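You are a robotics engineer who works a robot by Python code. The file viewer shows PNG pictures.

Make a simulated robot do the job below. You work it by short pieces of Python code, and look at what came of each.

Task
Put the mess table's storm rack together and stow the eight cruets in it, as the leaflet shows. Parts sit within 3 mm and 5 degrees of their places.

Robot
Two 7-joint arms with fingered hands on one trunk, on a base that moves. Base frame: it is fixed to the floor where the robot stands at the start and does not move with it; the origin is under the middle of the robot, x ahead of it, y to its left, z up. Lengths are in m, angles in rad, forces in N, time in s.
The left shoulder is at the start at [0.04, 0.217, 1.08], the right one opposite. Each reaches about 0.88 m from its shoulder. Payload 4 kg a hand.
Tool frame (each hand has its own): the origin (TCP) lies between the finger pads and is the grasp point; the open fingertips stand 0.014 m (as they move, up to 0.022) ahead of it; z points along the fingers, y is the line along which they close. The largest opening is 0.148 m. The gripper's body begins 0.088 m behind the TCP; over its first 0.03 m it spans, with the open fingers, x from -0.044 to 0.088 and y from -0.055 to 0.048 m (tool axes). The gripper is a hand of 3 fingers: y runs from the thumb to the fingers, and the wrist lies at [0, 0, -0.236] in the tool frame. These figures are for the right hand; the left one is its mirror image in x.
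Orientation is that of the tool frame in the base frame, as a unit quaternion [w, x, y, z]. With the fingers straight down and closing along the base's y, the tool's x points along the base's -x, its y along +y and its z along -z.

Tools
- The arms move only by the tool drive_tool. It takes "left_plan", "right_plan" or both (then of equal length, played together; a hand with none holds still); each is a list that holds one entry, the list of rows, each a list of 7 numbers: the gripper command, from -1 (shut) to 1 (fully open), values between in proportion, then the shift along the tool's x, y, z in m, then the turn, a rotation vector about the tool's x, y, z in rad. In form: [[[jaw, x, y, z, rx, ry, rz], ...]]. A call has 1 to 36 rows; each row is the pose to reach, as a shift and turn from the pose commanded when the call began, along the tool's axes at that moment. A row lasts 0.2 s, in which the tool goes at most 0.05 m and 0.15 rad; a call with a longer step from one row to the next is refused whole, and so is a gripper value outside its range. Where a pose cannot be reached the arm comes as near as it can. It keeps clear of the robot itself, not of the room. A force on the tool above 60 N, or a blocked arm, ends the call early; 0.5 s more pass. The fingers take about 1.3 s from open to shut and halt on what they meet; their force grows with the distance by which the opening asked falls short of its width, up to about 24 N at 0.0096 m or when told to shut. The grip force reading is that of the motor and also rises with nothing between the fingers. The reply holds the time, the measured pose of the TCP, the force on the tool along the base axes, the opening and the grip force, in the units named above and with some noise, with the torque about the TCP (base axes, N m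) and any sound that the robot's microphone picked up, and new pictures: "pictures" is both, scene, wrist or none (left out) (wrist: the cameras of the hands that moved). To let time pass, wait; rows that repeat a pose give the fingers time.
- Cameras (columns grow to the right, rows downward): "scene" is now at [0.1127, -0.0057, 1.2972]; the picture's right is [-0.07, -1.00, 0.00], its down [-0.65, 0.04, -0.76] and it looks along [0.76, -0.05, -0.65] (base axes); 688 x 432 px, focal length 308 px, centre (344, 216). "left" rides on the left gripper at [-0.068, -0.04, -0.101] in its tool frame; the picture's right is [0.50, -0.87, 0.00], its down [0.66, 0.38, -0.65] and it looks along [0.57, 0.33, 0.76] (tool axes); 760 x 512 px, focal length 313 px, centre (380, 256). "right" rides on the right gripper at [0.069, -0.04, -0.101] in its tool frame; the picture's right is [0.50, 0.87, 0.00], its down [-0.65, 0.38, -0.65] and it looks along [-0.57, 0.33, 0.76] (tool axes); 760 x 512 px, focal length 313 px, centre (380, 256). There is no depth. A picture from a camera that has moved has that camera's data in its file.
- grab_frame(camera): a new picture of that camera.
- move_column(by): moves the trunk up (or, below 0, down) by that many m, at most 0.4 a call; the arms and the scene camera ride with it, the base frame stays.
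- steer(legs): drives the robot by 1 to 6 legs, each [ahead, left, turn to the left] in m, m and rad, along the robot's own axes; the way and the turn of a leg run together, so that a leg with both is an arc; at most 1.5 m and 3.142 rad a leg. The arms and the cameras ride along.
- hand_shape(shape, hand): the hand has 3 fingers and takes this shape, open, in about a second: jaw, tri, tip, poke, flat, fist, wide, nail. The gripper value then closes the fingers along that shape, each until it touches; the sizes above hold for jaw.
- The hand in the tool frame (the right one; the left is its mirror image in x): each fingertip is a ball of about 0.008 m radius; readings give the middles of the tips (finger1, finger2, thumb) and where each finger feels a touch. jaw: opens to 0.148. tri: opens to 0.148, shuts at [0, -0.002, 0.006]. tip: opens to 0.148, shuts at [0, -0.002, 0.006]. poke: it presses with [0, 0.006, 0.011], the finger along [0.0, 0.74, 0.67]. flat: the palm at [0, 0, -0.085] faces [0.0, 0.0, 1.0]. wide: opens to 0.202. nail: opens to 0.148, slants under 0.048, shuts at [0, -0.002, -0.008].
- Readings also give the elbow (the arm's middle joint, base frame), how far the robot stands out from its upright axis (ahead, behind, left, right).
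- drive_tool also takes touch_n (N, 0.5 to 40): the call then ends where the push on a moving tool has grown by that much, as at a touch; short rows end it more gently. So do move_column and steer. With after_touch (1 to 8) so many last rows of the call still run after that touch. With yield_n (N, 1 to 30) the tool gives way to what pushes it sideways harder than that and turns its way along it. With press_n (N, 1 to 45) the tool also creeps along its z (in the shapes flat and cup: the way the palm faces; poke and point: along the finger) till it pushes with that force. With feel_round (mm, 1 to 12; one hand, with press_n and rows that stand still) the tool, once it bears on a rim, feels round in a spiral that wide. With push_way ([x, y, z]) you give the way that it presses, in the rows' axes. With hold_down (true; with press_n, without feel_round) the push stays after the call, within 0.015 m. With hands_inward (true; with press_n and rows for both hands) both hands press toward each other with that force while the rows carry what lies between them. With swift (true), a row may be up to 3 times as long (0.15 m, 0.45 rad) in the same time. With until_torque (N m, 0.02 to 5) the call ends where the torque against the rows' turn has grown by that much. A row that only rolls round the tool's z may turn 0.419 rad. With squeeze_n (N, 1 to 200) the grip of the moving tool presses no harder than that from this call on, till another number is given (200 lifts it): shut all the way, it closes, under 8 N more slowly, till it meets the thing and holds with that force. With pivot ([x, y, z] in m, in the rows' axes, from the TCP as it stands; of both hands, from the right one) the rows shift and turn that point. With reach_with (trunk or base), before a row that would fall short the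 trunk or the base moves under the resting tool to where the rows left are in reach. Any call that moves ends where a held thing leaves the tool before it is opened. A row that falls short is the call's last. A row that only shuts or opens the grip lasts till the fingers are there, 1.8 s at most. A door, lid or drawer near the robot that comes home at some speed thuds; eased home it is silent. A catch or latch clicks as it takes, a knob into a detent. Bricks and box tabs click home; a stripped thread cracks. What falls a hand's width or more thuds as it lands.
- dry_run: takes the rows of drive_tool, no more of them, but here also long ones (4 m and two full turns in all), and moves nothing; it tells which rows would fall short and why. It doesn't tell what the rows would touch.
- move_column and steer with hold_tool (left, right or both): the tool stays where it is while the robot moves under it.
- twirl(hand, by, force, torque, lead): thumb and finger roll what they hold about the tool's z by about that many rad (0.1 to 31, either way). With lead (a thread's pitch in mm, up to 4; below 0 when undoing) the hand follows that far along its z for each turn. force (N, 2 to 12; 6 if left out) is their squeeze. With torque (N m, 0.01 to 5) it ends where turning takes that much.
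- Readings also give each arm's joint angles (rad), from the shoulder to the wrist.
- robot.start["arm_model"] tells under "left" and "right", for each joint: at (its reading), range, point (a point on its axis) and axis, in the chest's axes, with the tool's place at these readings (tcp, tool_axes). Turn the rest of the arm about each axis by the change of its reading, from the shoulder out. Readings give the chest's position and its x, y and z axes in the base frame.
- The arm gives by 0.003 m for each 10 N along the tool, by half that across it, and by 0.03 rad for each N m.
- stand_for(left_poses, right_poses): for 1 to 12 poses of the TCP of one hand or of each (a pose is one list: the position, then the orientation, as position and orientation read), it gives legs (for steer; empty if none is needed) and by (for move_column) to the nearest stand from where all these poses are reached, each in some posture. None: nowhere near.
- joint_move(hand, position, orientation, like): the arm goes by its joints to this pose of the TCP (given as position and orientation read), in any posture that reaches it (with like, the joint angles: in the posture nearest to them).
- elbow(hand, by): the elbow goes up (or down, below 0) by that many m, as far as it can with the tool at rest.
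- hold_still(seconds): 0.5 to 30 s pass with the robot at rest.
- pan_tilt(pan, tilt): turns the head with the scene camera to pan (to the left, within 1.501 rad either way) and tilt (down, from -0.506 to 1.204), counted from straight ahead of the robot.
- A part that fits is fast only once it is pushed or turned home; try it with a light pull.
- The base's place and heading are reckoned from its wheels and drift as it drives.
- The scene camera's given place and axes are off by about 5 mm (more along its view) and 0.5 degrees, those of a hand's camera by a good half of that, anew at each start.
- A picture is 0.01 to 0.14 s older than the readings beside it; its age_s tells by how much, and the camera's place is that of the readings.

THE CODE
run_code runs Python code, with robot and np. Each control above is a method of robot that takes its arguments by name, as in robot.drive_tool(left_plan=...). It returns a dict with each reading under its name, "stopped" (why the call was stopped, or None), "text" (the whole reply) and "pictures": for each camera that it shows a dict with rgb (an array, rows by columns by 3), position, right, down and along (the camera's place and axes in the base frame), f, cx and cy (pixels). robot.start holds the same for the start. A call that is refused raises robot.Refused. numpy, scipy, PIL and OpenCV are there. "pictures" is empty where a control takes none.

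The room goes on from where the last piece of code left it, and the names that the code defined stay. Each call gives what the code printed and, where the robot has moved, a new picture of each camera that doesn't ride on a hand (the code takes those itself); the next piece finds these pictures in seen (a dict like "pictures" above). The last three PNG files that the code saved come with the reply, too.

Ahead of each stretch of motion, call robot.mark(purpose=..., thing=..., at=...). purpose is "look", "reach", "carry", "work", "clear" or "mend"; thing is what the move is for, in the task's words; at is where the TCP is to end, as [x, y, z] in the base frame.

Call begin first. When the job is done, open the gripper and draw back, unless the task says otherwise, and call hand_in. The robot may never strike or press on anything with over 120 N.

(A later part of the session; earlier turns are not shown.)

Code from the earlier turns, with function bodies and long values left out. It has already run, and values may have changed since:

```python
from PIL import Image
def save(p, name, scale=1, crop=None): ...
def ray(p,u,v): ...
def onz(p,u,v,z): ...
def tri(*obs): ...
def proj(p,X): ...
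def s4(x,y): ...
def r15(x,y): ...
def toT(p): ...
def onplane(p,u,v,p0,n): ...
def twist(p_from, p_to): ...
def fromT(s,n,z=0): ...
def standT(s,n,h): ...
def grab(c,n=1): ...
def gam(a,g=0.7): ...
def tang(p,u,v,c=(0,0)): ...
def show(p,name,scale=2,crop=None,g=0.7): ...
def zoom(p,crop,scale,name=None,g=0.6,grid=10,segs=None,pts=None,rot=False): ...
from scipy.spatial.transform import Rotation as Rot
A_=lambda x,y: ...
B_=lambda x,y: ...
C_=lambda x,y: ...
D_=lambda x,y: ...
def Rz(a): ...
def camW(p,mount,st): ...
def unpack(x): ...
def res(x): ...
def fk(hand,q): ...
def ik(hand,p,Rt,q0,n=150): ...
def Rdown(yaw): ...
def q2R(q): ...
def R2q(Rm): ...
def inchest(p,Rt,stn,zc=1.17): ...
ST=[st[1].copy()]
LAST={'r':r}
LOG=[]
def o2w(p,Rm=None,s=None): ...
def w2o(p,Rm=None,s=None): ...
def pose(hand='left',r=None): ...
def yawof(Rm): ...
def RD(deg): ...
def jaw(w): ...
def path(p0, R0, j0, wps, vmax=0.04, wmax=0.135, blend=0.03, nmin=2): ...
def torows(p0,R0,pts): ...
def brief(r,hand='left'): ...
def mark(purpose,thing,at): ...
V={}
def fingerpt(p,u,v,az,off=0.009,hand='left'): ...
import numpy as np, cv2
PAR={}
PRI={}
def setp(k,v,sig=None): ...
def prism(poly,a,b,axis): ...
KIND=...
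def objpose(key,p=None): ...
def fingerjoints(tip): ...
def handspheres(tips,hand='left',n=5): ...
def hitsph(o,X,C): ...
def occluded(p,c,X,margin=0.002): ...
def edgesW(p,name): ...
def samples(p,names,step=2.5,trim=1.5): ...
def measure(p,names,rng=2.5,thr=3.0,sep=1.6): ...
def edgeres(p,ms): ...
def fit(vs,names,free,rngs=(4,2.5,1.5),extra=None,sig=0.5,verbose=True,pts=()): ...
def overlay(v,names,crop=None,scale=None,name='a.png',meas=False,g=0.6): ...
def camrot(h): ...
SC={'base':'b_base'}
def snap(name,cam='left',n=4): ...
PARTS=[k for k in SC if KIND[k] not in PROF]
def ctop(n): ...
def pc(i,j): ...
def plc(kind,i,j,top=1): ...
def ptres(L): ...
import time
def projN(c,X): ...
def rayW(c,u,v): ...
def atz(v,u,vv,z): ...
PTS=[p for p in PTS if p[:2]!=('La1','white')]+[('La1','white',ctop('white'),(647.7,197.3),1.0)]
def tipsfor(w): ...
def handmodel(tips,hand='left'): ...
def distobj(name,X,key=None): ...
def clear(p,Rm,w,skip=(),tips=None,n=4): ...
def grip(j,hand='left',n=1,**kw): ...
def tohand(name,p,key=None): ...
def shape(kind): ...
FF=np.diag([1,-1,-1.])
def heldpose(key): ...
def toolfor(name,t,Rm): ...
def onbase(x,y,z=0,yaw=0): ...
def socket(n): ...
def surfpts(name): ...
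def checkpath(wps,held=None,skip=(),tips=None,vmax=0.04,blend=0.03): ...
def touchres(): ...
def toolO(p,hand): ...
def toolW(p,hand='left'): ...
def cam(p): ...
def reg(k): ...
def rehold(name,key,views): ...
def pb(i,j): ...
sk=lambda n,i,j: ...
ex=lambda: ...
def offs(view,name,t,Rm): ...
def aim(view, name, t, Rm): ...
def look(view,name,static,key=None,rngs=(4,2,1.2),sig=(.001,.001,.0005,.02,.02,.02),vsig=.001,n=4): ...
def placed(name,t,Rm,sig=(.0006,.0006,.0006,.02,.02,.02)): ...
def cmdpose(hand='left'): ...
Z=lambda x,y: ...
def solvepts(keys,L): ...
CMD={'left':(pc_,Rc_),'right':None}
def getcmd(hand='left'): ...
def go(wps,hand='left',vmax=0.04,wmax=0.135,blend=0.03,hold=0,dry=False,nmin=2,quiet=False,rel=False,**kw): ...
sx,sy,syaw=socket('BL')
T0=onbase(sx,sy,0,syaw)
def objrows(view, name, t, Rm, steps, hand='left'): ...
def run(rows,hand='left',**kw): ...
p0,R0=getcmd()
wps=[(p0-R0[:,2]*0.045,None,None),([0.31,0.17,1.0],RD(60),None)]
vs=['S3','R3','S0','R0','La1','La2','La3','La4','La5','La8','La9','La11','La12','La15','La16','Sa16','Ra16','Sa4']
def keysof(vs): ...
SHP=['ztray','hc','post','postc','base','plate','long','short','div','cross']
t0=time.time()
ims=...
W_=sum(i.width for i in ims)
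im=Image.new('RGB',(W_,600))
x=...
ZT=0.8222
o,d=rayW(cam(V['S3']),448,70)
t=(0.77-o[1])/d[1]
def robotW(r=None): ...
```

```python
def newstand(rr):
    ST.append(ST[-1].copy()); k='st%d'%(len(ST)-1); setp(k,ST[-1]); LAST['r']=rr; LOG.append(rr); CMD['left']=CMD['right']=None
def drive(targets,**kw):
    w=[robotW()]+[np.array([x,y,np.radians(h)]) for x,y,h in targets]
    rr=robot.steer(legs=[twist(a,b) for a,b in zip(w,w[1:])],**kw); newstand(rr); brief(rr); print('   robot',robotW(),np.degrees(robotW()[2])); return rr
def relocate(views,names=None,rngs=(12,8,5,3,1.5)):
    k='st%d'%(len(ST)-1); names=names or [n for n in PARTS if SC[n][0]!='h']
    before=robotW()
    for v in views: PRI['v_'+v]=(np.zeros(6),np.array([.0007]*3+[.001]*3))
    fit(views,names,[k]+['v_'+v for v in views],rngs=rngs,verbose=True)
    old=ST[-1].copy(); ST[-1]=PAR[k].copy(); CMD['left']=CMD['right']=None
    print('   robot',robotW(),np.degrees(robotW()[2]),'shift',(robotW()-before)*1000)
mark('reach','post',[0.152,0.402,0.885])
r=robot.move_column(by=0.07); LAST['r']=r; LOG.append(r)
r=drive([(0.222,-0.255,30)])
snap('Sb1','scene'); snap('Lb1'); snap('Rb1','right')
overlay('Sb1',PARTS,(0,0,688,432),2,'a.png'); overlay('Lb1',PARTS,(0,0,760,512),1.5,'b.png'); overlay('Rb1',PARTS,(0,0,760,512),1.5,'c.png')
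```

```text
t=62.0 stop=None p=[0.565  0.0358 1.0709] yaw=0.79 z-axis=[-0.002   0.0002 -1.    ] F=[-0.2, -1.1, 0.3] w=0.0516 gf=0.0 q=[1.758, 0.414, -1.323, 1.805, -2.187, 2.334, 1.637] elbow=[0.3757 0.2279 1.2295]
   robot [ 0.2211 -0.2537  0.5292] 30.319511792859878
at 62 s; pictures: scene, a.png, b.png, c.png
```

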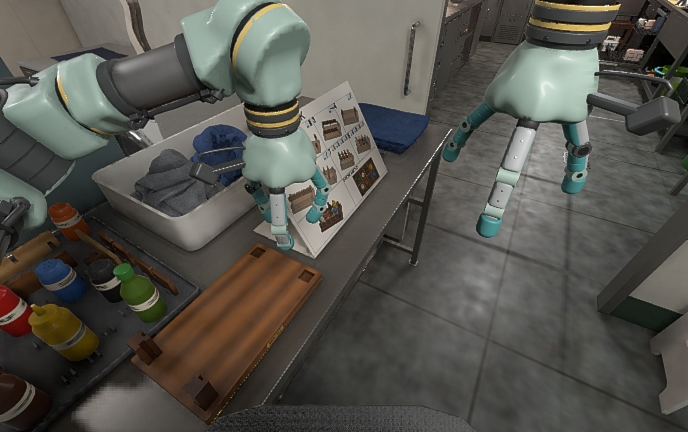

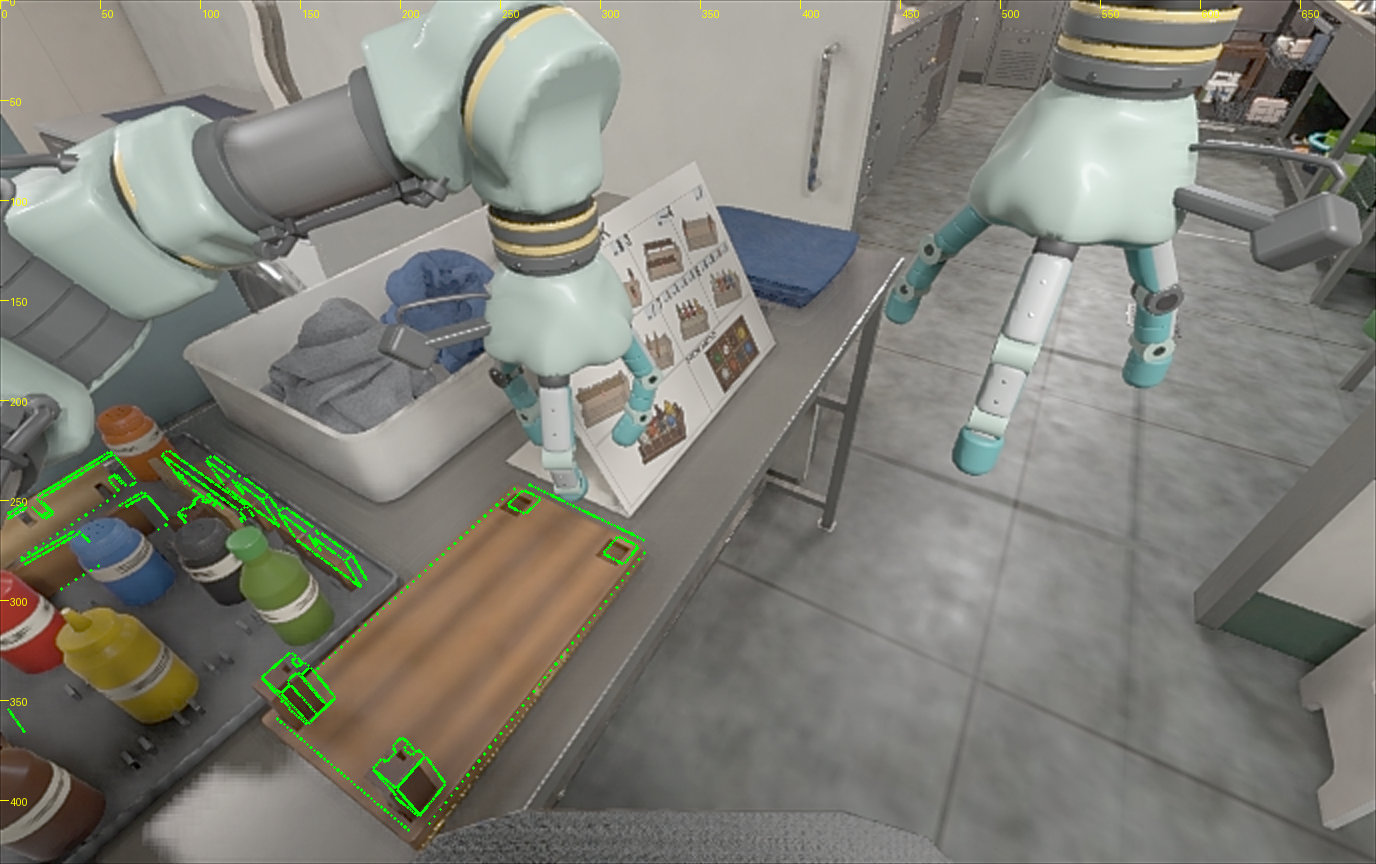

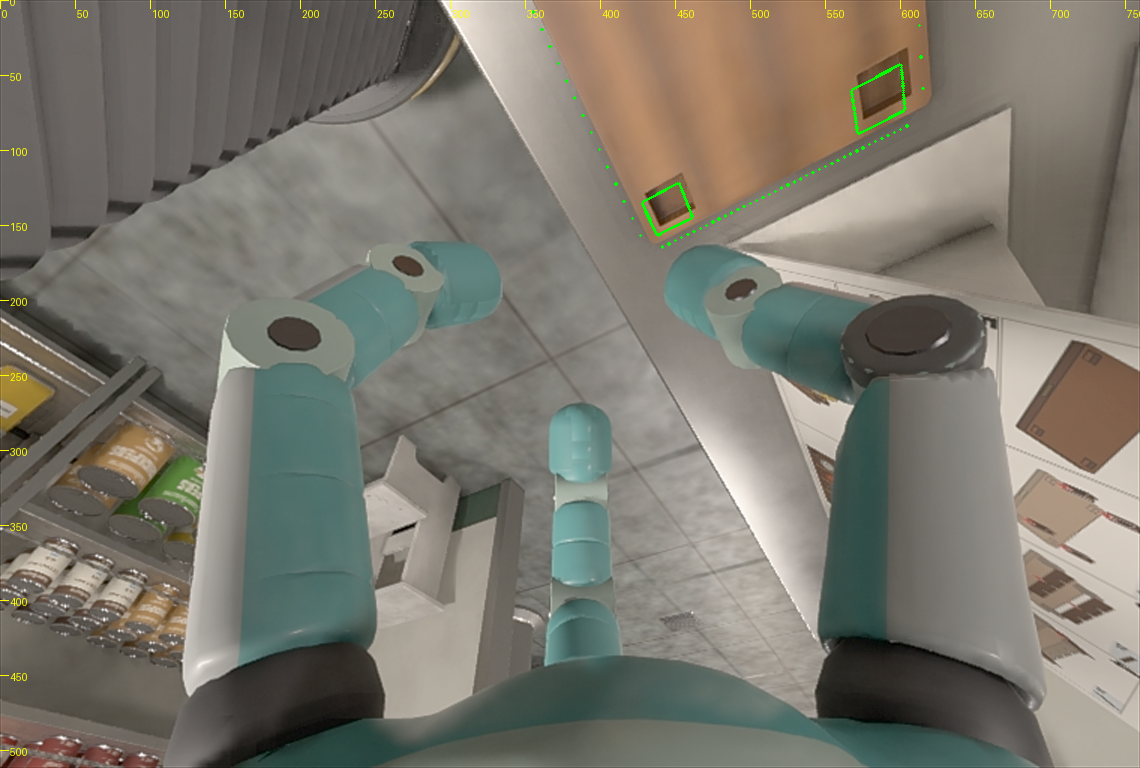

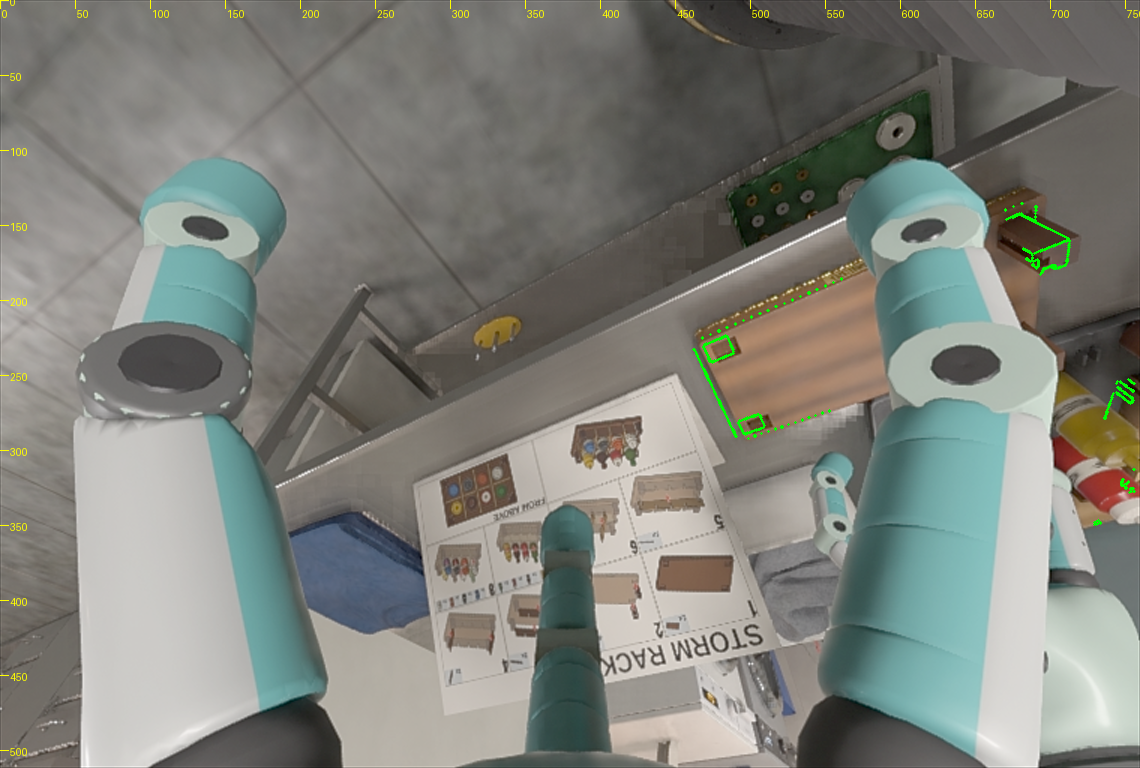

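```python
relocate(['Sb1','Lb1','Rb1'],['base','p1','p2'])
relocate(['Sb1','Lb1','Rb1'],rngs=(2.5,1.5))
overlay('Sb1',PARTS,(0,190,340,432),4,'a.png')
def diaggrip(name,corner,yaw,dz=0.010):
    # one finger on the corner that lies at azimuth 'corner'; dz: fingertip middle below the top
    t,Rm=objpose(SC[name]); e=np.array([np.cos(np.radians(corner)),np.sin(np.radians(corner)),0])
    return t+e*0.0027+[0,0,PAR['post'][1]-dz+0.006],RD(yaw)
for name in ('p3','p4'):
    a=np.degrees(PAR[SC[name]][2])
    for c in a+45+np.arange(4)*90:
        for k in range(3):
            yw=(c-90+120*k)%360; pg,Rg=diaggrip(name,c,yw,0.009); print(name,round(c%360),round(yw),clear(pg,Rg,0.047,skip=[name],n=3))
```

```text
rms {'Sb1': (252, 0.27), 'Lb1': (143, 0.15), 'Rb1': (163, 0.22)}
  st1 [-0.507   0.6062 -0.2549] +- [0.64 0.97 0.82]
   robot [ 0.2225 -0.2523  0.5151] 29.51153044775077 shift [  1.3773   1.4006 -14.1019]
rms {'Sb1': (503, 0.31), 'Lb1': (143, 0.16), 'Rb1': (174, 0.21)}
  st1 [-0.5071  0.6054 -0.2545] +- [0.63 0.82 0.69]
   robot [ 0.2227 -0.2528  0.5155] 29.533612425708412 shift [ 0.1892 -0.4759  0.3854]
p3 71 341 [('white', -10.7), ('L1', 0.1), ('cB', 28.2)]
p3 71 101 [('white', -10.7), ('L1', 0.1), ('cB', 28.2)]
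p3 71 221 [('white', -10.7), ('L1', 0.1), ('cB', 28.2)]
p3 161 71 [('L1', 0.1), ('white', 3.7), ('cB', 29.3)]
p3 161 191 [('L1', 0.1), ('white', 3.7), ('cB', 29.3)]
p3 161 311 [('L1', 0.1), ('white', 3.7), ('cB', 29.3)]
p3 251 161 [('L1', 3.3), ('white', 19.4), ('cB', 19.8)]
p3 251 281 [('L1', 3.3), ('white', 19.4), ('cB', 19.8)]
p3 251 41 [('L1', 3.3), ('white', 19.4), ('cB', 19.8)]
p3 341 251 [('white', -6.1), ('L1', 3.7), ('cB', 17.6)]
p3 341 11 [('white', -6.1), ('L1', 3.7), ('cB', 17.6)]
p3 341 131 [('white', -6.1), ('L1', 3.7), ('cB', 17.6)]
p4 57 327 [('blue', -10.4), ('cC', 2.2), ('black', 12.9)]
p4 57 87 [('blue', -10.4), ('cC', 2.2), ('black', 12.9)]
p4 57 207 [('blue', -10.4), ('cC', 2.2), ('black', 12.9)]
p4 147 57 [('black', -9.3), ('blue', -9.3), ('cC', -0.3)]
p4 147 177 [('black', -9.3), ('blue', -9.3), ('cC', -0.3)]
p4 147 297 [('black', -9.3), ('blue', -9.3), ('cC', -0.3)]
p4 237 147 [('black', -2.3), ('cC', -0.3), ('S2', 9.4)]
p4 237 267 [('black', -2.3), ('cC', -0.3), ('S2', 9.4)]
p4 237 27 [('black', -2.3), ('cC', -0.3), ('S2', 9.4)]
p4 327 237 [('cC', -0.3), ('S2', 10.1), ('blue', 14.1)]
p4 327 357 [('cC', -0.3), ('S2', 10.1), ('blue', 14.1)]
p4 327 117 [('cC', -0.3), ('S2', 10.1), ('blue', 14.1)]
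at 62 s; pictures: a.png
```

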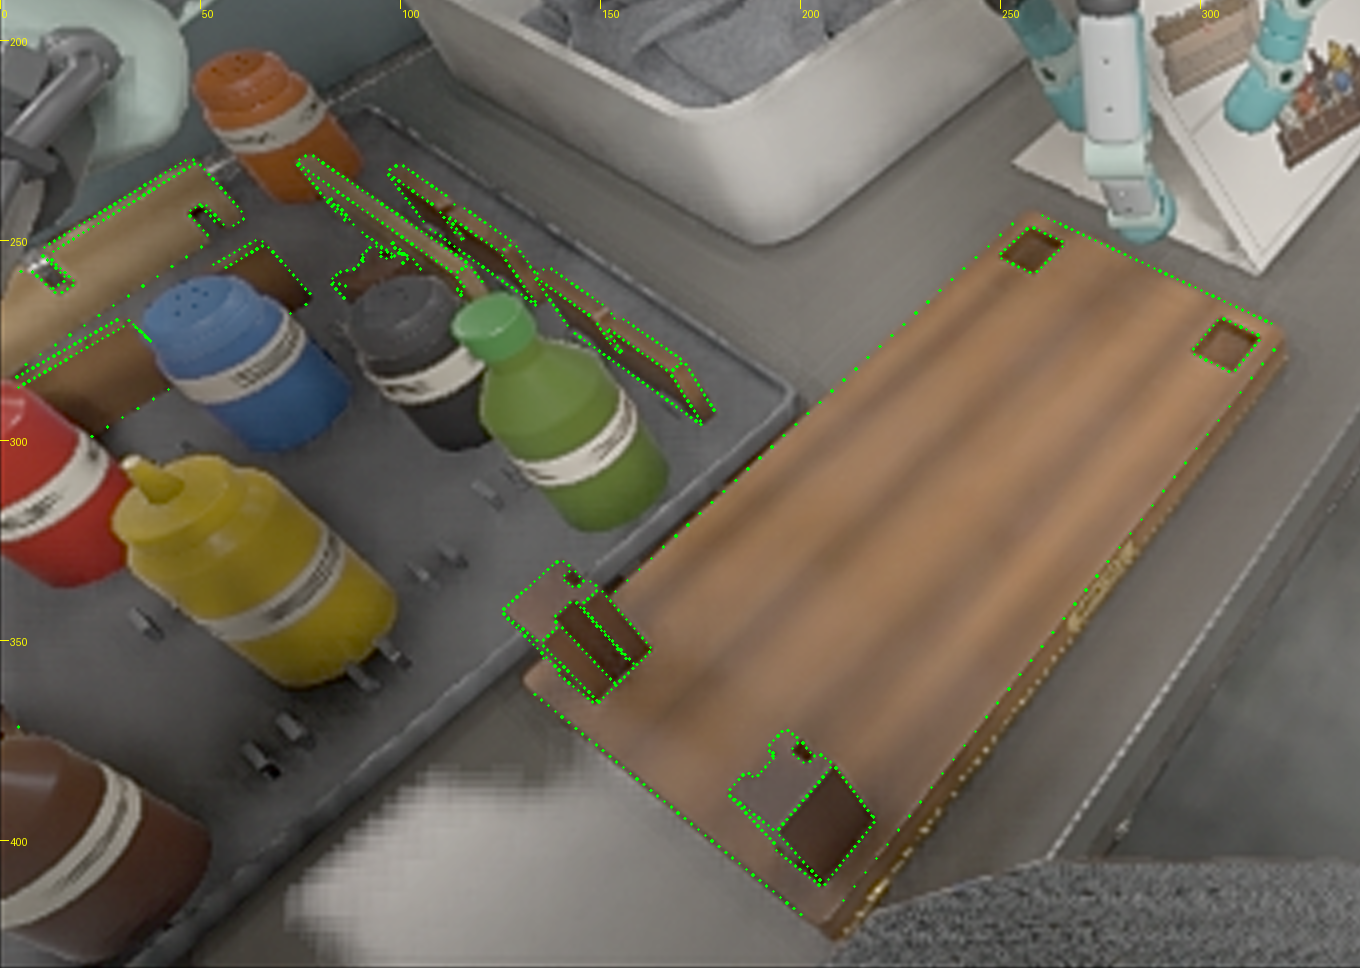

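```python
def obox(c,half,Rm=np.eye(3)): return (np.array(c),np.array(half),Rm)
_a=np.arctan2(1.0806-0.822,0.2405-0.096)
OBST=dict(leaflet=obox([0.93,0.168,0.951],[0.232,0.15,0.003],Rot.from_rotvec([_a,0,0]).as_matrix()),
          bin=obox([0.83,0.53,0.88],[0.275,0.18,0.058]),box=obox([0.37,0.82,0.93],[0.33,0.072,0.105]),box2=obox([0.39,0.83,1.2],[0.27,0.03,0.2]),table=obox([0.8,0.37,0.80],[0.8,0.37,0.0242]))
def distobst(k,X):
    c,h,Rm=OBST[k]; return np.linalg.norm(np.maximum(np.abs((X-c)@Rm)-h,0),axis=1)
def clear(p,Rm,w,skip=(),tips=None,n=4):
    C=handmodel(tips if tips is not None else tipsfor(w)); X=C[:,:3]@Rm.T+p
    d={k:float((distobj(k,X)-C[:,3]).min()) for k in SC if k not in skip and SC[k][0]!='h'}
    d.update({k:float((distobst(k,X)-C[:,3]).min()) for k in OBST if k not in skip})
    return [(k,round(v*1000,1)) for k,v in sorted(d.items(),key=lambda kv:kv[1])[:n]]
def chestW():
    rr=LAST['r']; return o2w(rr['chest position'],np.array(rr['chest axes']).T)
def armcheck(pts,q=None):
    # follows the poses with my own arm model, from the present joint angles
    c,Rc=chestW(); q=np.array(LAST['r']['left_joint angles'] if q is None else q); worst=(1e9,None); emax=0
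    for p,Rm,j in pts:
        q,e,el=ik('left',Rc.T@(p-c),Rc.T@Rm,q); emax=max(emax,e); J=fk('left',q)[2]@Rc.T+c
        X=np.r_[np.linspace(J[1],J[3],8),np.linspace(J[3],J[5],8)]
        for k in list(SC)+list(OBST):
            if k in SC and SC[k][0]=='h': continue
            d=(distobj(k,X) if k in SC else distobst(k,X)).min()-0.065
            if d<worst[0]: worst=(round(d,3),k)
    print('  arm: least clearance',worst,'ik error',round(emax,4),'last q',np.round(q,2),'elbow',J[3]); return q
pg,Rg=diaggrip('p3',np.degrees(PAR['t_p3'][2])+225,np.degrees(PAR['t_p3'][2])+255,0.010)
wps=[([0.20,0.36,1.03],Rg,jaw(0.047)),(pg+[0,0,0.09],None,None),(pg+[0,0,0.032],None,None)]
checkpath(wps); armcheck(go(wps,dry=True))
r=go(wps)
look('Lb2',None,[k for k in PARTS if k!='p3'],vsig=0.002); fit(['Lb2'],PARTS,['t_p3','v_Lb2'],rngs=(3,1.5))
overlay('Lb2',PARTS,(0,0,760,512),2,'a.png')
```

```text
clear ('hand', 'p3') (18.0, array([0.152, 0.399, 0.917]))
  clear ('hand', 'white') (24.2, array([0.152, 0.399, 0.917]))
  clear ('hand', 'L1') (31.9, array([0.152, 0.399, 0.917]))
  clear ('hand', 'cB') (41.0, array([0.152, 0.399, 0.917]))
  clear ('hand', 'brown') (52.8, array([0.205, 0.355, 1.027]))
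  clear ('hand', 'yellow') (63.0, array([0.26 , 0.307, 1.037]))
18 rows: every row is in reach
  arm: least clearance (np.float64(0.151), 'brown') ik error 0.0001 last q [ 2.08  1.83 -1.94  1.83 -2.39  2.13 -1.04] elbow [-0.0756  0.2408  1.1153]
t=66.7 stop=None p=[0.1489 0.4024 0.9209] yaw=-78.85 z-axis=[ 0.0001  0.0028 -1.    ] F=[0.2, -0.3, -0.2] w=0.0484 gf=0.1 q=[1.93, 1.822, -1.808, 1.834, -2.346, 2.1, -1.018] elbow=[-0.0786  0.2422  1.124 ]
   > left joints allow a turn about the tool's z of: [2.094, -4.363]
Lb2 rms 0.26 {'base': 29, 'p1': 91, 'p2': 26, 'L1': 181, 'cB': 86} v [ 2.261   0.1916 -2.1134 -1.1562 -0.6118  0.2751] 
rms {'Lb2': (652, 0.27)}
  t_p3 [0.1524 0.4014 0.4563] +- [0.04 0.09 3.16]
at 67 s; pictures: scene, a.png
```

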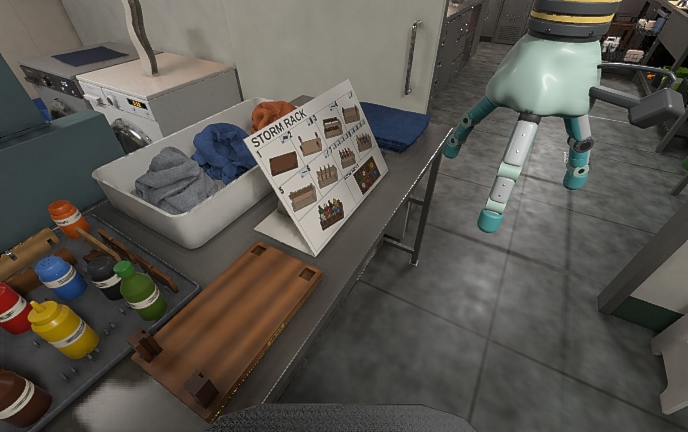

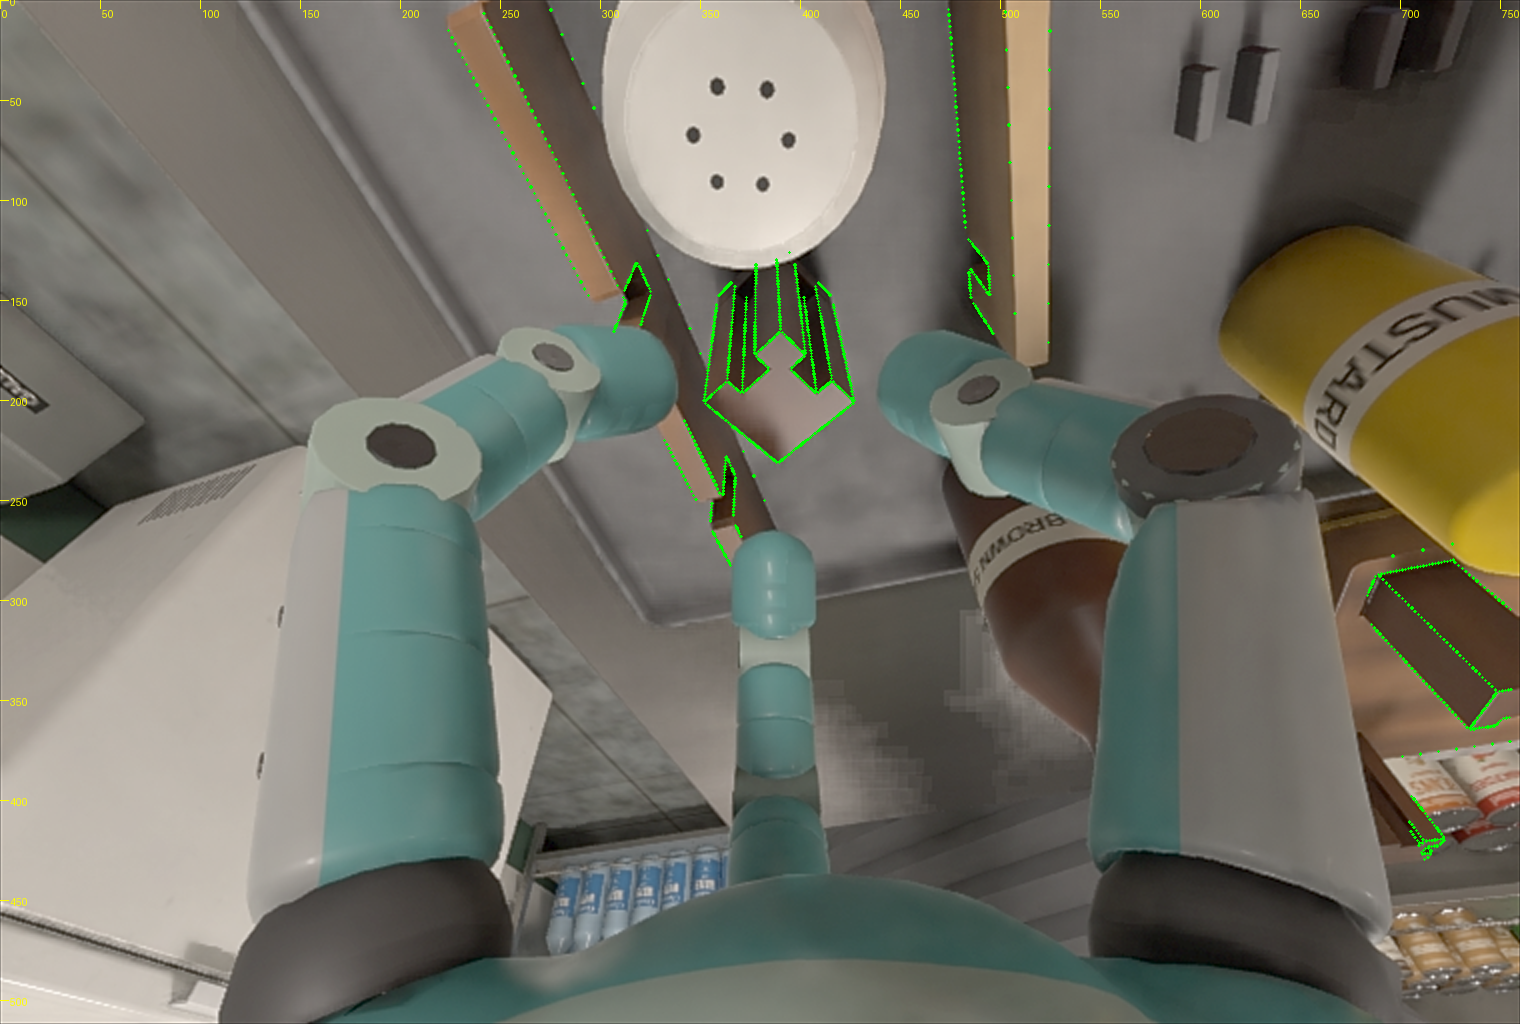

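```python
def aimtool(view,pg,Rg):
    tv,Rv=toolW(V[view]); p0,R0=pose('left',V[view]['r']); return p0+(pg-tv), Rg@Rv.T@R0
pg,Rg=diaggrip('p3',np.degrees(PAR['t_p3'][2])+225,np.degrees(PAR['t_p3'][2])+255,0.010)
pa,Ra=aimtool('Lb2',pg,Rg)
r=go([(pa+[0,0,0.018],Ra,None),(pa,None,None)],vmax=0.012,blend=0.005,rel=True)
look('Lb3',None,PARTS,vsig=0.002); t,Rt=toolW(V['Lb3']); print('tool - goal',(t-pg)*1000,yawof(Rt)-yawof(Rg))
overlay('Lb3',PARTS,(250,60,550,340),4,'a.png')
```

```text
t=68.2 stop=None p=[0.1522 0.3955 0.8841] yaw=-78.85 z-axis=[ 0.0001  0.0028 -1.    ] F=[-0.8, 0.7, 0.3] w=0.0484 gf=0.1 q=[1.932, 1.84, -1.918, 1.859, -2.297, 1.946, -0.922] elbow=[-0.0832  0.2386  1.1162]
   > left joints allow a turn about the tool's z of: [2.094, -4.363]
Lb3 rms 0.29 {'base': 38, 'p1': 28, 'p2': 40, 'p3': 307, 'L1': 179, 'cB': 69} v [-0.9779  0.6259 -0.1597 -1.2278  0.064  -0.7901] 
tool - goal [-0.2187 -2.7654 -1.2071] 0.056543222502099866
at 68 s; pictures: scene, a.png
```

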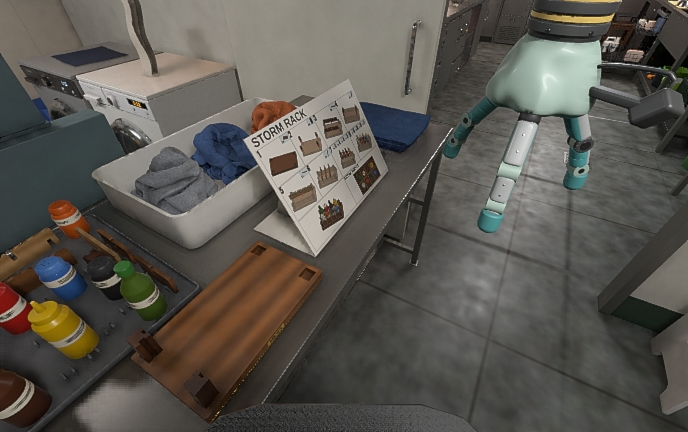

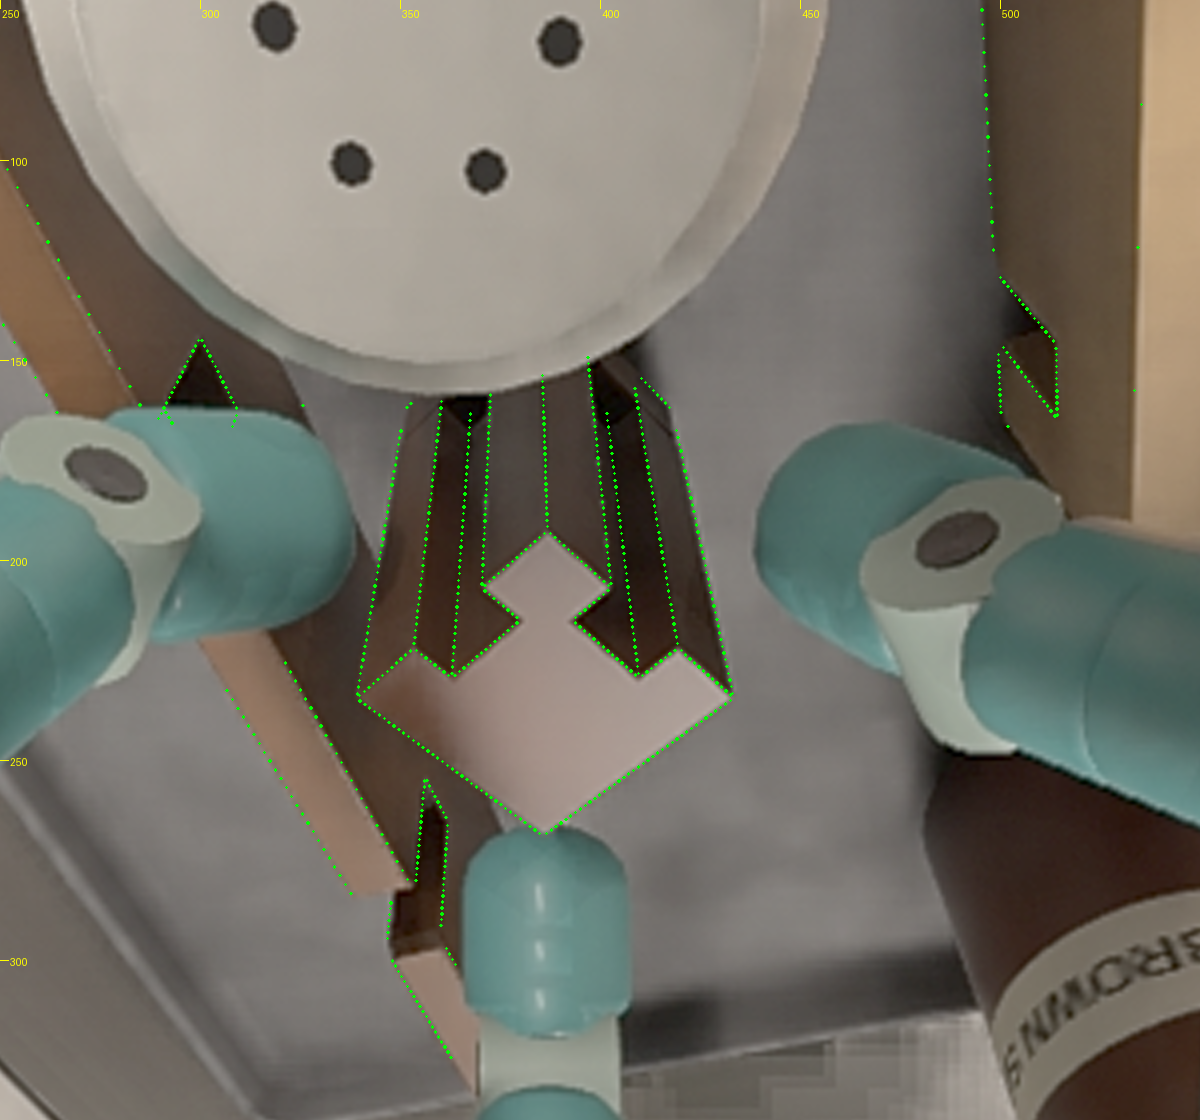

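```python
r=grip(-1,squeeze_n=4)
r=grip(-1,squeeze_n=14)
snap('Lb4'); tohand('p3',V['Lb4']); V['Lb4']['sc']=dict(SC); print(PAR['h_p3'])
ST_=[k for k in PARTS if k!='p3']
look('Lb4','p3',ST_,sig=(.002,.002,.001,.05,.05,.05),rngs=(8,5,3,1.5),vsig=0.002)
overlay('Lb4',PARTS,(250,60,550,340),4,'a.png')
```

```text
t=69.5 stop=None p=[0.1526 0.3955 0.8838] yaw=-78.85 z-axis=[-0.0014  0.0015 -1.    ] F=[0.5, 0.6, -0.7] w=0.0299 gf=3.8 q=[1.932, 1.84, -1.918, 1.857, -2.297, 1.946, -0.92] elbow=[-0.0832  0.2386  1.1162]
   > left_mean force: [-0.13, 0.13, 0.0]
   > left_touch: [[-0.0119, 0.0086, 0.0061], [0.0148, 0.0072, 0.005], [0.001, -0.0159, 0.005]]
   > right_mean force: [0.28, -0.02, 0.07]
   > left joints allow a turn about the tool's z of: [2.094, -4.363]
   tips [[-0.0173, 0.0098, 0.0066], [0.0188, 0.0113, 0.0046], [0.0003, -0.0221, 0.0049]] torque [-0.02, -0.02, -0.04]
t=70.1 stop=None p=[0.1526 0.3955 0.8838] yaw=-78.85 z-axis=[ 0.0001  0.0028 -1.    ] F=[-0.1, -0.3, 0.5] w=0.0292 gf=14.1 q=[1.932, 1.84, -1.918, 1.859, -2.297, 1.946, -0.92] elbow=[-0.0832  0.2386  1.1162]
   > left_mean force: [-0.13, 0.07, 0.14]
   > left_touch: [[-0.0123, 0.008, 0.0049], [0.0152, 0.0068, 0.0047], [0.001, -0.0156, 0.0045]]
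   > right_mean force: [-0.19, 0.16, 0.24]
   > left joints allow a turn about the tool's z of: [2.094, -4.363]
   tips [[-0.0174, 0.0093, 0.0045], [0.0194, 0.0099, 0.0047], [0.0002, -0.0213, 0.005]] torque [-0.04, 0.0, -0.02]
[-0.0058  0.0009 -0.0596 -0.0007 -0.0012  1.8307]
Lb4 rms 0.40 {'base': 52, 'p1': 30, 'p2': 62, 'L1': 178, 'cB': 77, 'p3': 109} v [-1.0607  0.5093 -0.2493 -1.3258 -0.183  -0.4258] ('held', array([-0.0021,  0.0019, -0.0586, -0.0068, -0.091 ,  1.8257]))
at 70 s; pictures: scene, a.png
```

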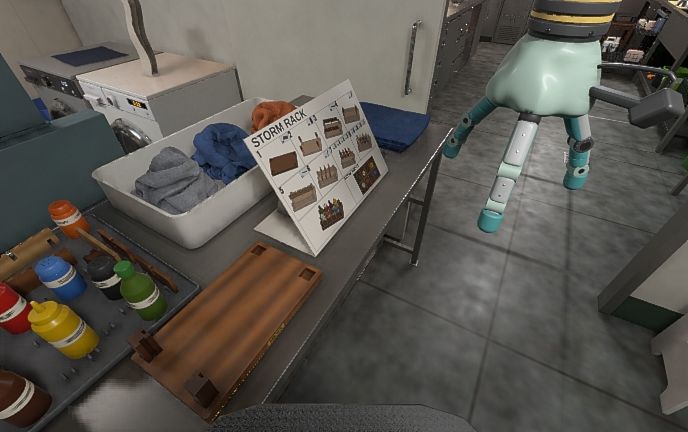

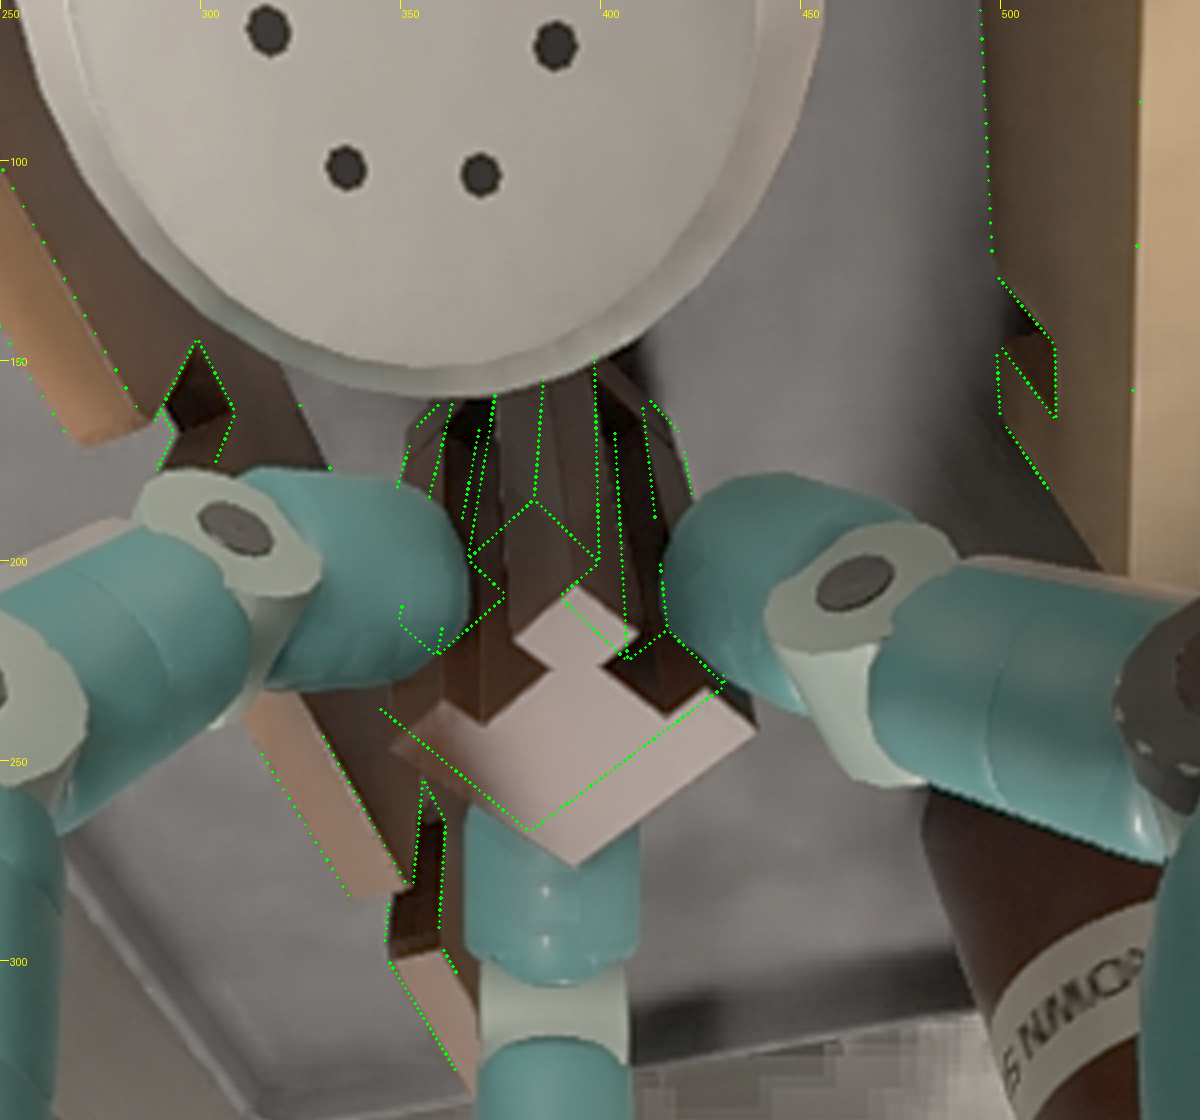

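```python
def search(view,name,sig,pivot=None,n=4000,rounds=4,seed=0):
    # random search over the held part's pose by oriented edge strength
    p=V[view]; key=p['sc'][name]; rs=np.random.RandomState(seed); c=cam(p); tt,Rt=toolW(p); sig=np.array(sig,float)
    g0=255*(p['rgb'].astype(np.float32)/255)**0.75
    for rd in range(rounds):
        bl=[2.0,1.5,1.0,0.8][min(rd,3)]; g=cv2.GaussianBlur(g0,(0,0),bl); gx=cv2.Sobel(g,cv2.CV_32F,1,0)/8*bl; gy=cv2.Sobel(g,cv2.CV_32F,0,1)/8*bl
        s=samples(p,[name],step=4)[0]; E=shape(KIND[name])[0]; Xl=E[s['i'],0]+(E[s['i'],1]-E[s['i'],0])*s['s'][:,None]
        v0=PAR[key].copy(); D=rs.randn(n,6)*sig*0.5**rd; D[0]=0; vv=v0+D
        Rm=Rot.from_rotvec(np.c_[vv[:,3:5],np.zeros(n)]).as_matrix()@Rot.from_rotvec(np.c_[np.zeros((n,2)),vv[:,5]]).as_matrix()
        if pivot is not None: vv[:,:3]+=Rm[0]@pivot-Rm@pivot
        X=np.einsum('nij,kj->nki',Rm,Xl)+vv[:,None,:3]
        if key[0]=='h': X=X@(Rt@FF).T+tt
        q=projN(c,X)[0]; ix=np.clip(q[...,0].astype(int),0,g.shape[1]-1); iy=np.clip(q[...,1].astype(int),0,g.shape[0]-1)
        gn=np.linalg.norm(gx[iy,ix]*s['n'][None,:,0:1]+gy[iy,ix]*s['n'][None,:,1:2],axis=-1); gt=np.linalg.norm(gx[iy,ix]*s['tg'][None,:,0:1]+gy[iy,ix]*s['tg'][None,:,1:2],axis=-1)
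        sc=np.sqrt(np.clip(gn-gt,0,12)).mean(1); PAR[key]=vv[sc.argmax()]
    if key in PRI: PRI[key]=(PAR[key].copy(),PRI[key][1])
    return sc.max()
PAR['h_Lb4']=PAR['h_p3'].copy()
print(search('Lb4','p3',[.002,.002,.001,.06,.06,.04],n=12000),PAR['h_Lb4'])
look('Lb4','p3',ST_,sig=(.002,.002,.001,.05,.05,.05),rngs=(3,2,1.2),vsig=0.002)
overlay('Lb4',PARTS,(250,60,550,340),4,'a.png')
sx,sy,syaw=socket('FR'); T0=onbase(sx,sy,0,syaw); ph,Rh_=toolfor('p3',*onbase(sx,sy,0.010,syaw)); p0,R0=getcmd()
wps=[(p0+[0,0,0.075],None,None),([0.15,0.36,1.04],None,None),([0.52,0.11,1.0],Rh_,None),(ph+[0,0,0.04],None,None),(ph,None,None)]
checkpath(wps,'p3'); armcheck(go(wps,dry=True)); print(ph,yawof(Rh_),Rh_[:,2])
```

```text
2.5766729095373186 [-0.0016  0.0004 -0.0606 -0.0172  0.0491  1.8495]
Lb4 rms 0.27 {'base': 53, 'p1': 30, 'p2': 62, 'L1': 178, 'cB': 77, 'p3': 229} v [-1.0621  0.4846 -0.259  -1.3097 -0.2344 -0.3828] ('held', array([-0.0037,  0.0013, -0.0586, -0.0185,  0.06  ,  1.8569]))
  clear ('p3', 'brown') (9.5, array([0.245, 0.296, 1.03 ]))
  clear ('p3', 'base') (10.0, array([0.634, 0.068, 0.914]))
  clear ('hand', 'L1') (11.5, array([0.153, 0.396, 0.886]))
  clear ('p3', 'L1') (13.0, array([0.152, 0.395, 0.922]))
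  clear ('hand', 'white') (20.1, array([0.153, 0.396, 0.886]))
  clear ('p3', 'white') (23.9, array([0.153, 0.396, 0.886]))
22 rows: every row is in reach
  arm: least clearance (np.float64(0.117), 'green') ik error 0.0002 last q [ 1.51  0.4  -1.49  1.64 -2.29  1.94  1.37] elbow [0.3903 0.2273 1.1327]
[0.6342 0.0684 0.9139] -16.63468731628345 [ 0.0627  0.0006 -0.998 ]
at 70 s; pictures: scene, a.png
```

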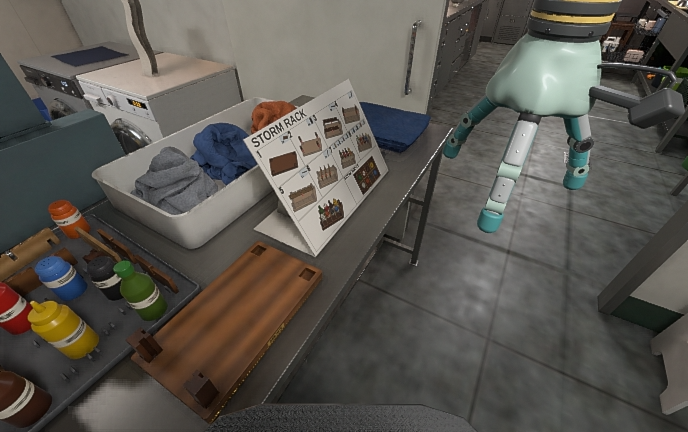

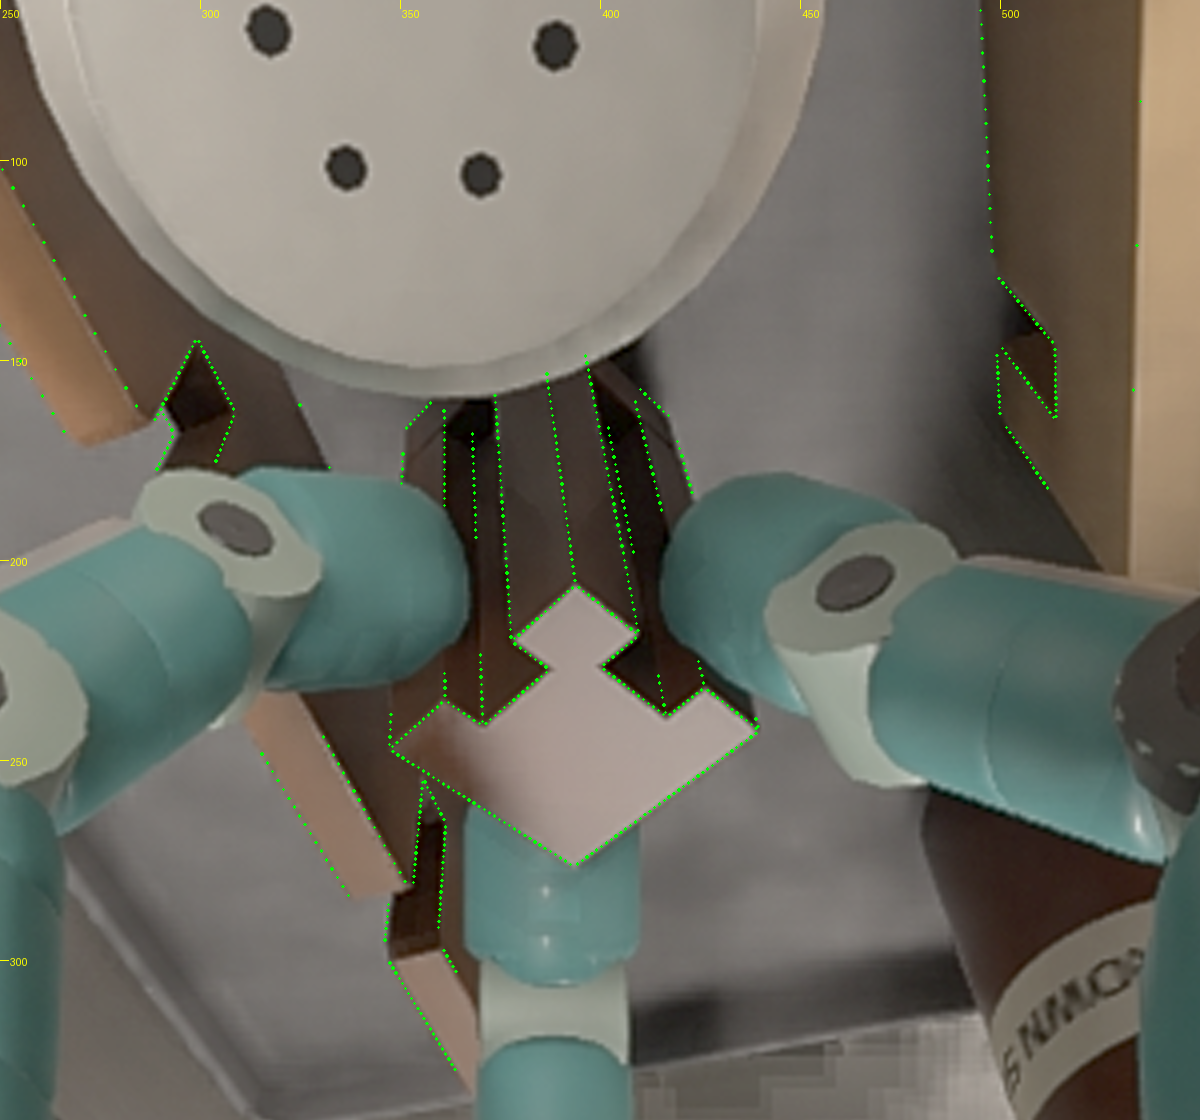

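```python
def tilted(T,dx,dy,dz,rx,ry,rz=0):
    Rb=objpose('b_base')[1]; return T[0]+Rb@np.array([dx,dy,dz])/1000,Rot.from_rotvec(Rb@np.radians([rx,ry,rz])).as_matrix()@T[1]
ph,Rh_=toolfor('p3',*tilted(T0,-3,3,8,2.5,2.5))
wps=[(p0+[0,0,0.075],None,None),([0.16,0.36,1.06],None,None),([0.50,0.12,1.02],Rh_,None),(ph+[0,0,0.04],None,None),(ph,None,None)]
checkpath(wps,'p3')
mark('carry','post',ph-[0,0,0.02])
r=go(wps)
def relook(view,name,sig=(.001,.001,.0007,.03,.03,.03),static=None,vsig=0.002,pivot=None):
    if view not in V: snap(view)
    static=static or [k for k in PARTS if k!=name]
    look(view,None,static,rngs=(7,4,2),vsig=vsig)
    key='h_'+view+'s'; setp(key,PAR[SC[name]]); SC[name]=key; V[view]['sc'][name]=key
    search(view,name,sig,pivot=pivot,n=5000)
    look(view,name,static,sig=np.array(sig)*1.5,rngs=(2.5,1.5,1.2),vsig=vsig)
relook('Lb5','p3',pivot=np.array([0,0,0.055])); print(offs('Lb5','p3',*T0))
overlay('Lb5',PARTS,(250,40,550,340),4,'a.png')
```

```text
clear ('p3', 'base') (6.9, array([0.634, 0.069, 0.912]))
  clear ('hand', 'L1') (11.6, array([0.153, 0.396, 0.887]))
  clear ('p3', 'L1') (12.9, array([0.152, 0.395, 0.923]))
  clear ('hand', 'white') (20.1, array([0.153, 0.396, 0.887]))
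  clear ('p3', 'white') (23.9, array([0.153, 0.396, 0.887]))
  clear ('hand', 'cB') (24.6, array([0.153, 0.396, 0.887]))
t=75.9 stop=None p=[0.6343 0.0711 0.9146] yaw=-16.65 z-axis=[ 0.0181  0.0427 -0.9989] F=[0.3, 0.1, -0.6] w=0.028 gf=14.0 q=[1.428, 0.37, -1.358, 1.634, -2.51, 2.183, 1.23] elbow=[0.3978 0.2187 1.1089]
   > left_touch: [[-0.0093, 0.0061, 0.0032], [0.0169, 0.0062, 0.0047], [0.0023, -0.016, 0.0044]]
   > left joints allow a turn about the tool's z of: [4.538, -1.92]
Lb5 rms 0.15 {'base': 52} v [-0.3515 -0.9479 -0.936  -0.0948  0.163   0.4385] 
Lb5 rms 0.23 {'base': 67, 'p3': 231} v [-0.4007 -0.7561 -0.7521 -0.1296  0.2687  0.6699] ('held', array([-0.0012,  0.0004, -0.0576, -0.0259,  0.0635,  2.0545]))
(array([-0.9796,  2.7476, 11.1437]), array([ 2.2632,  2.7496, 11.4229]))
at 76 s; pictures: scene, a.png
```

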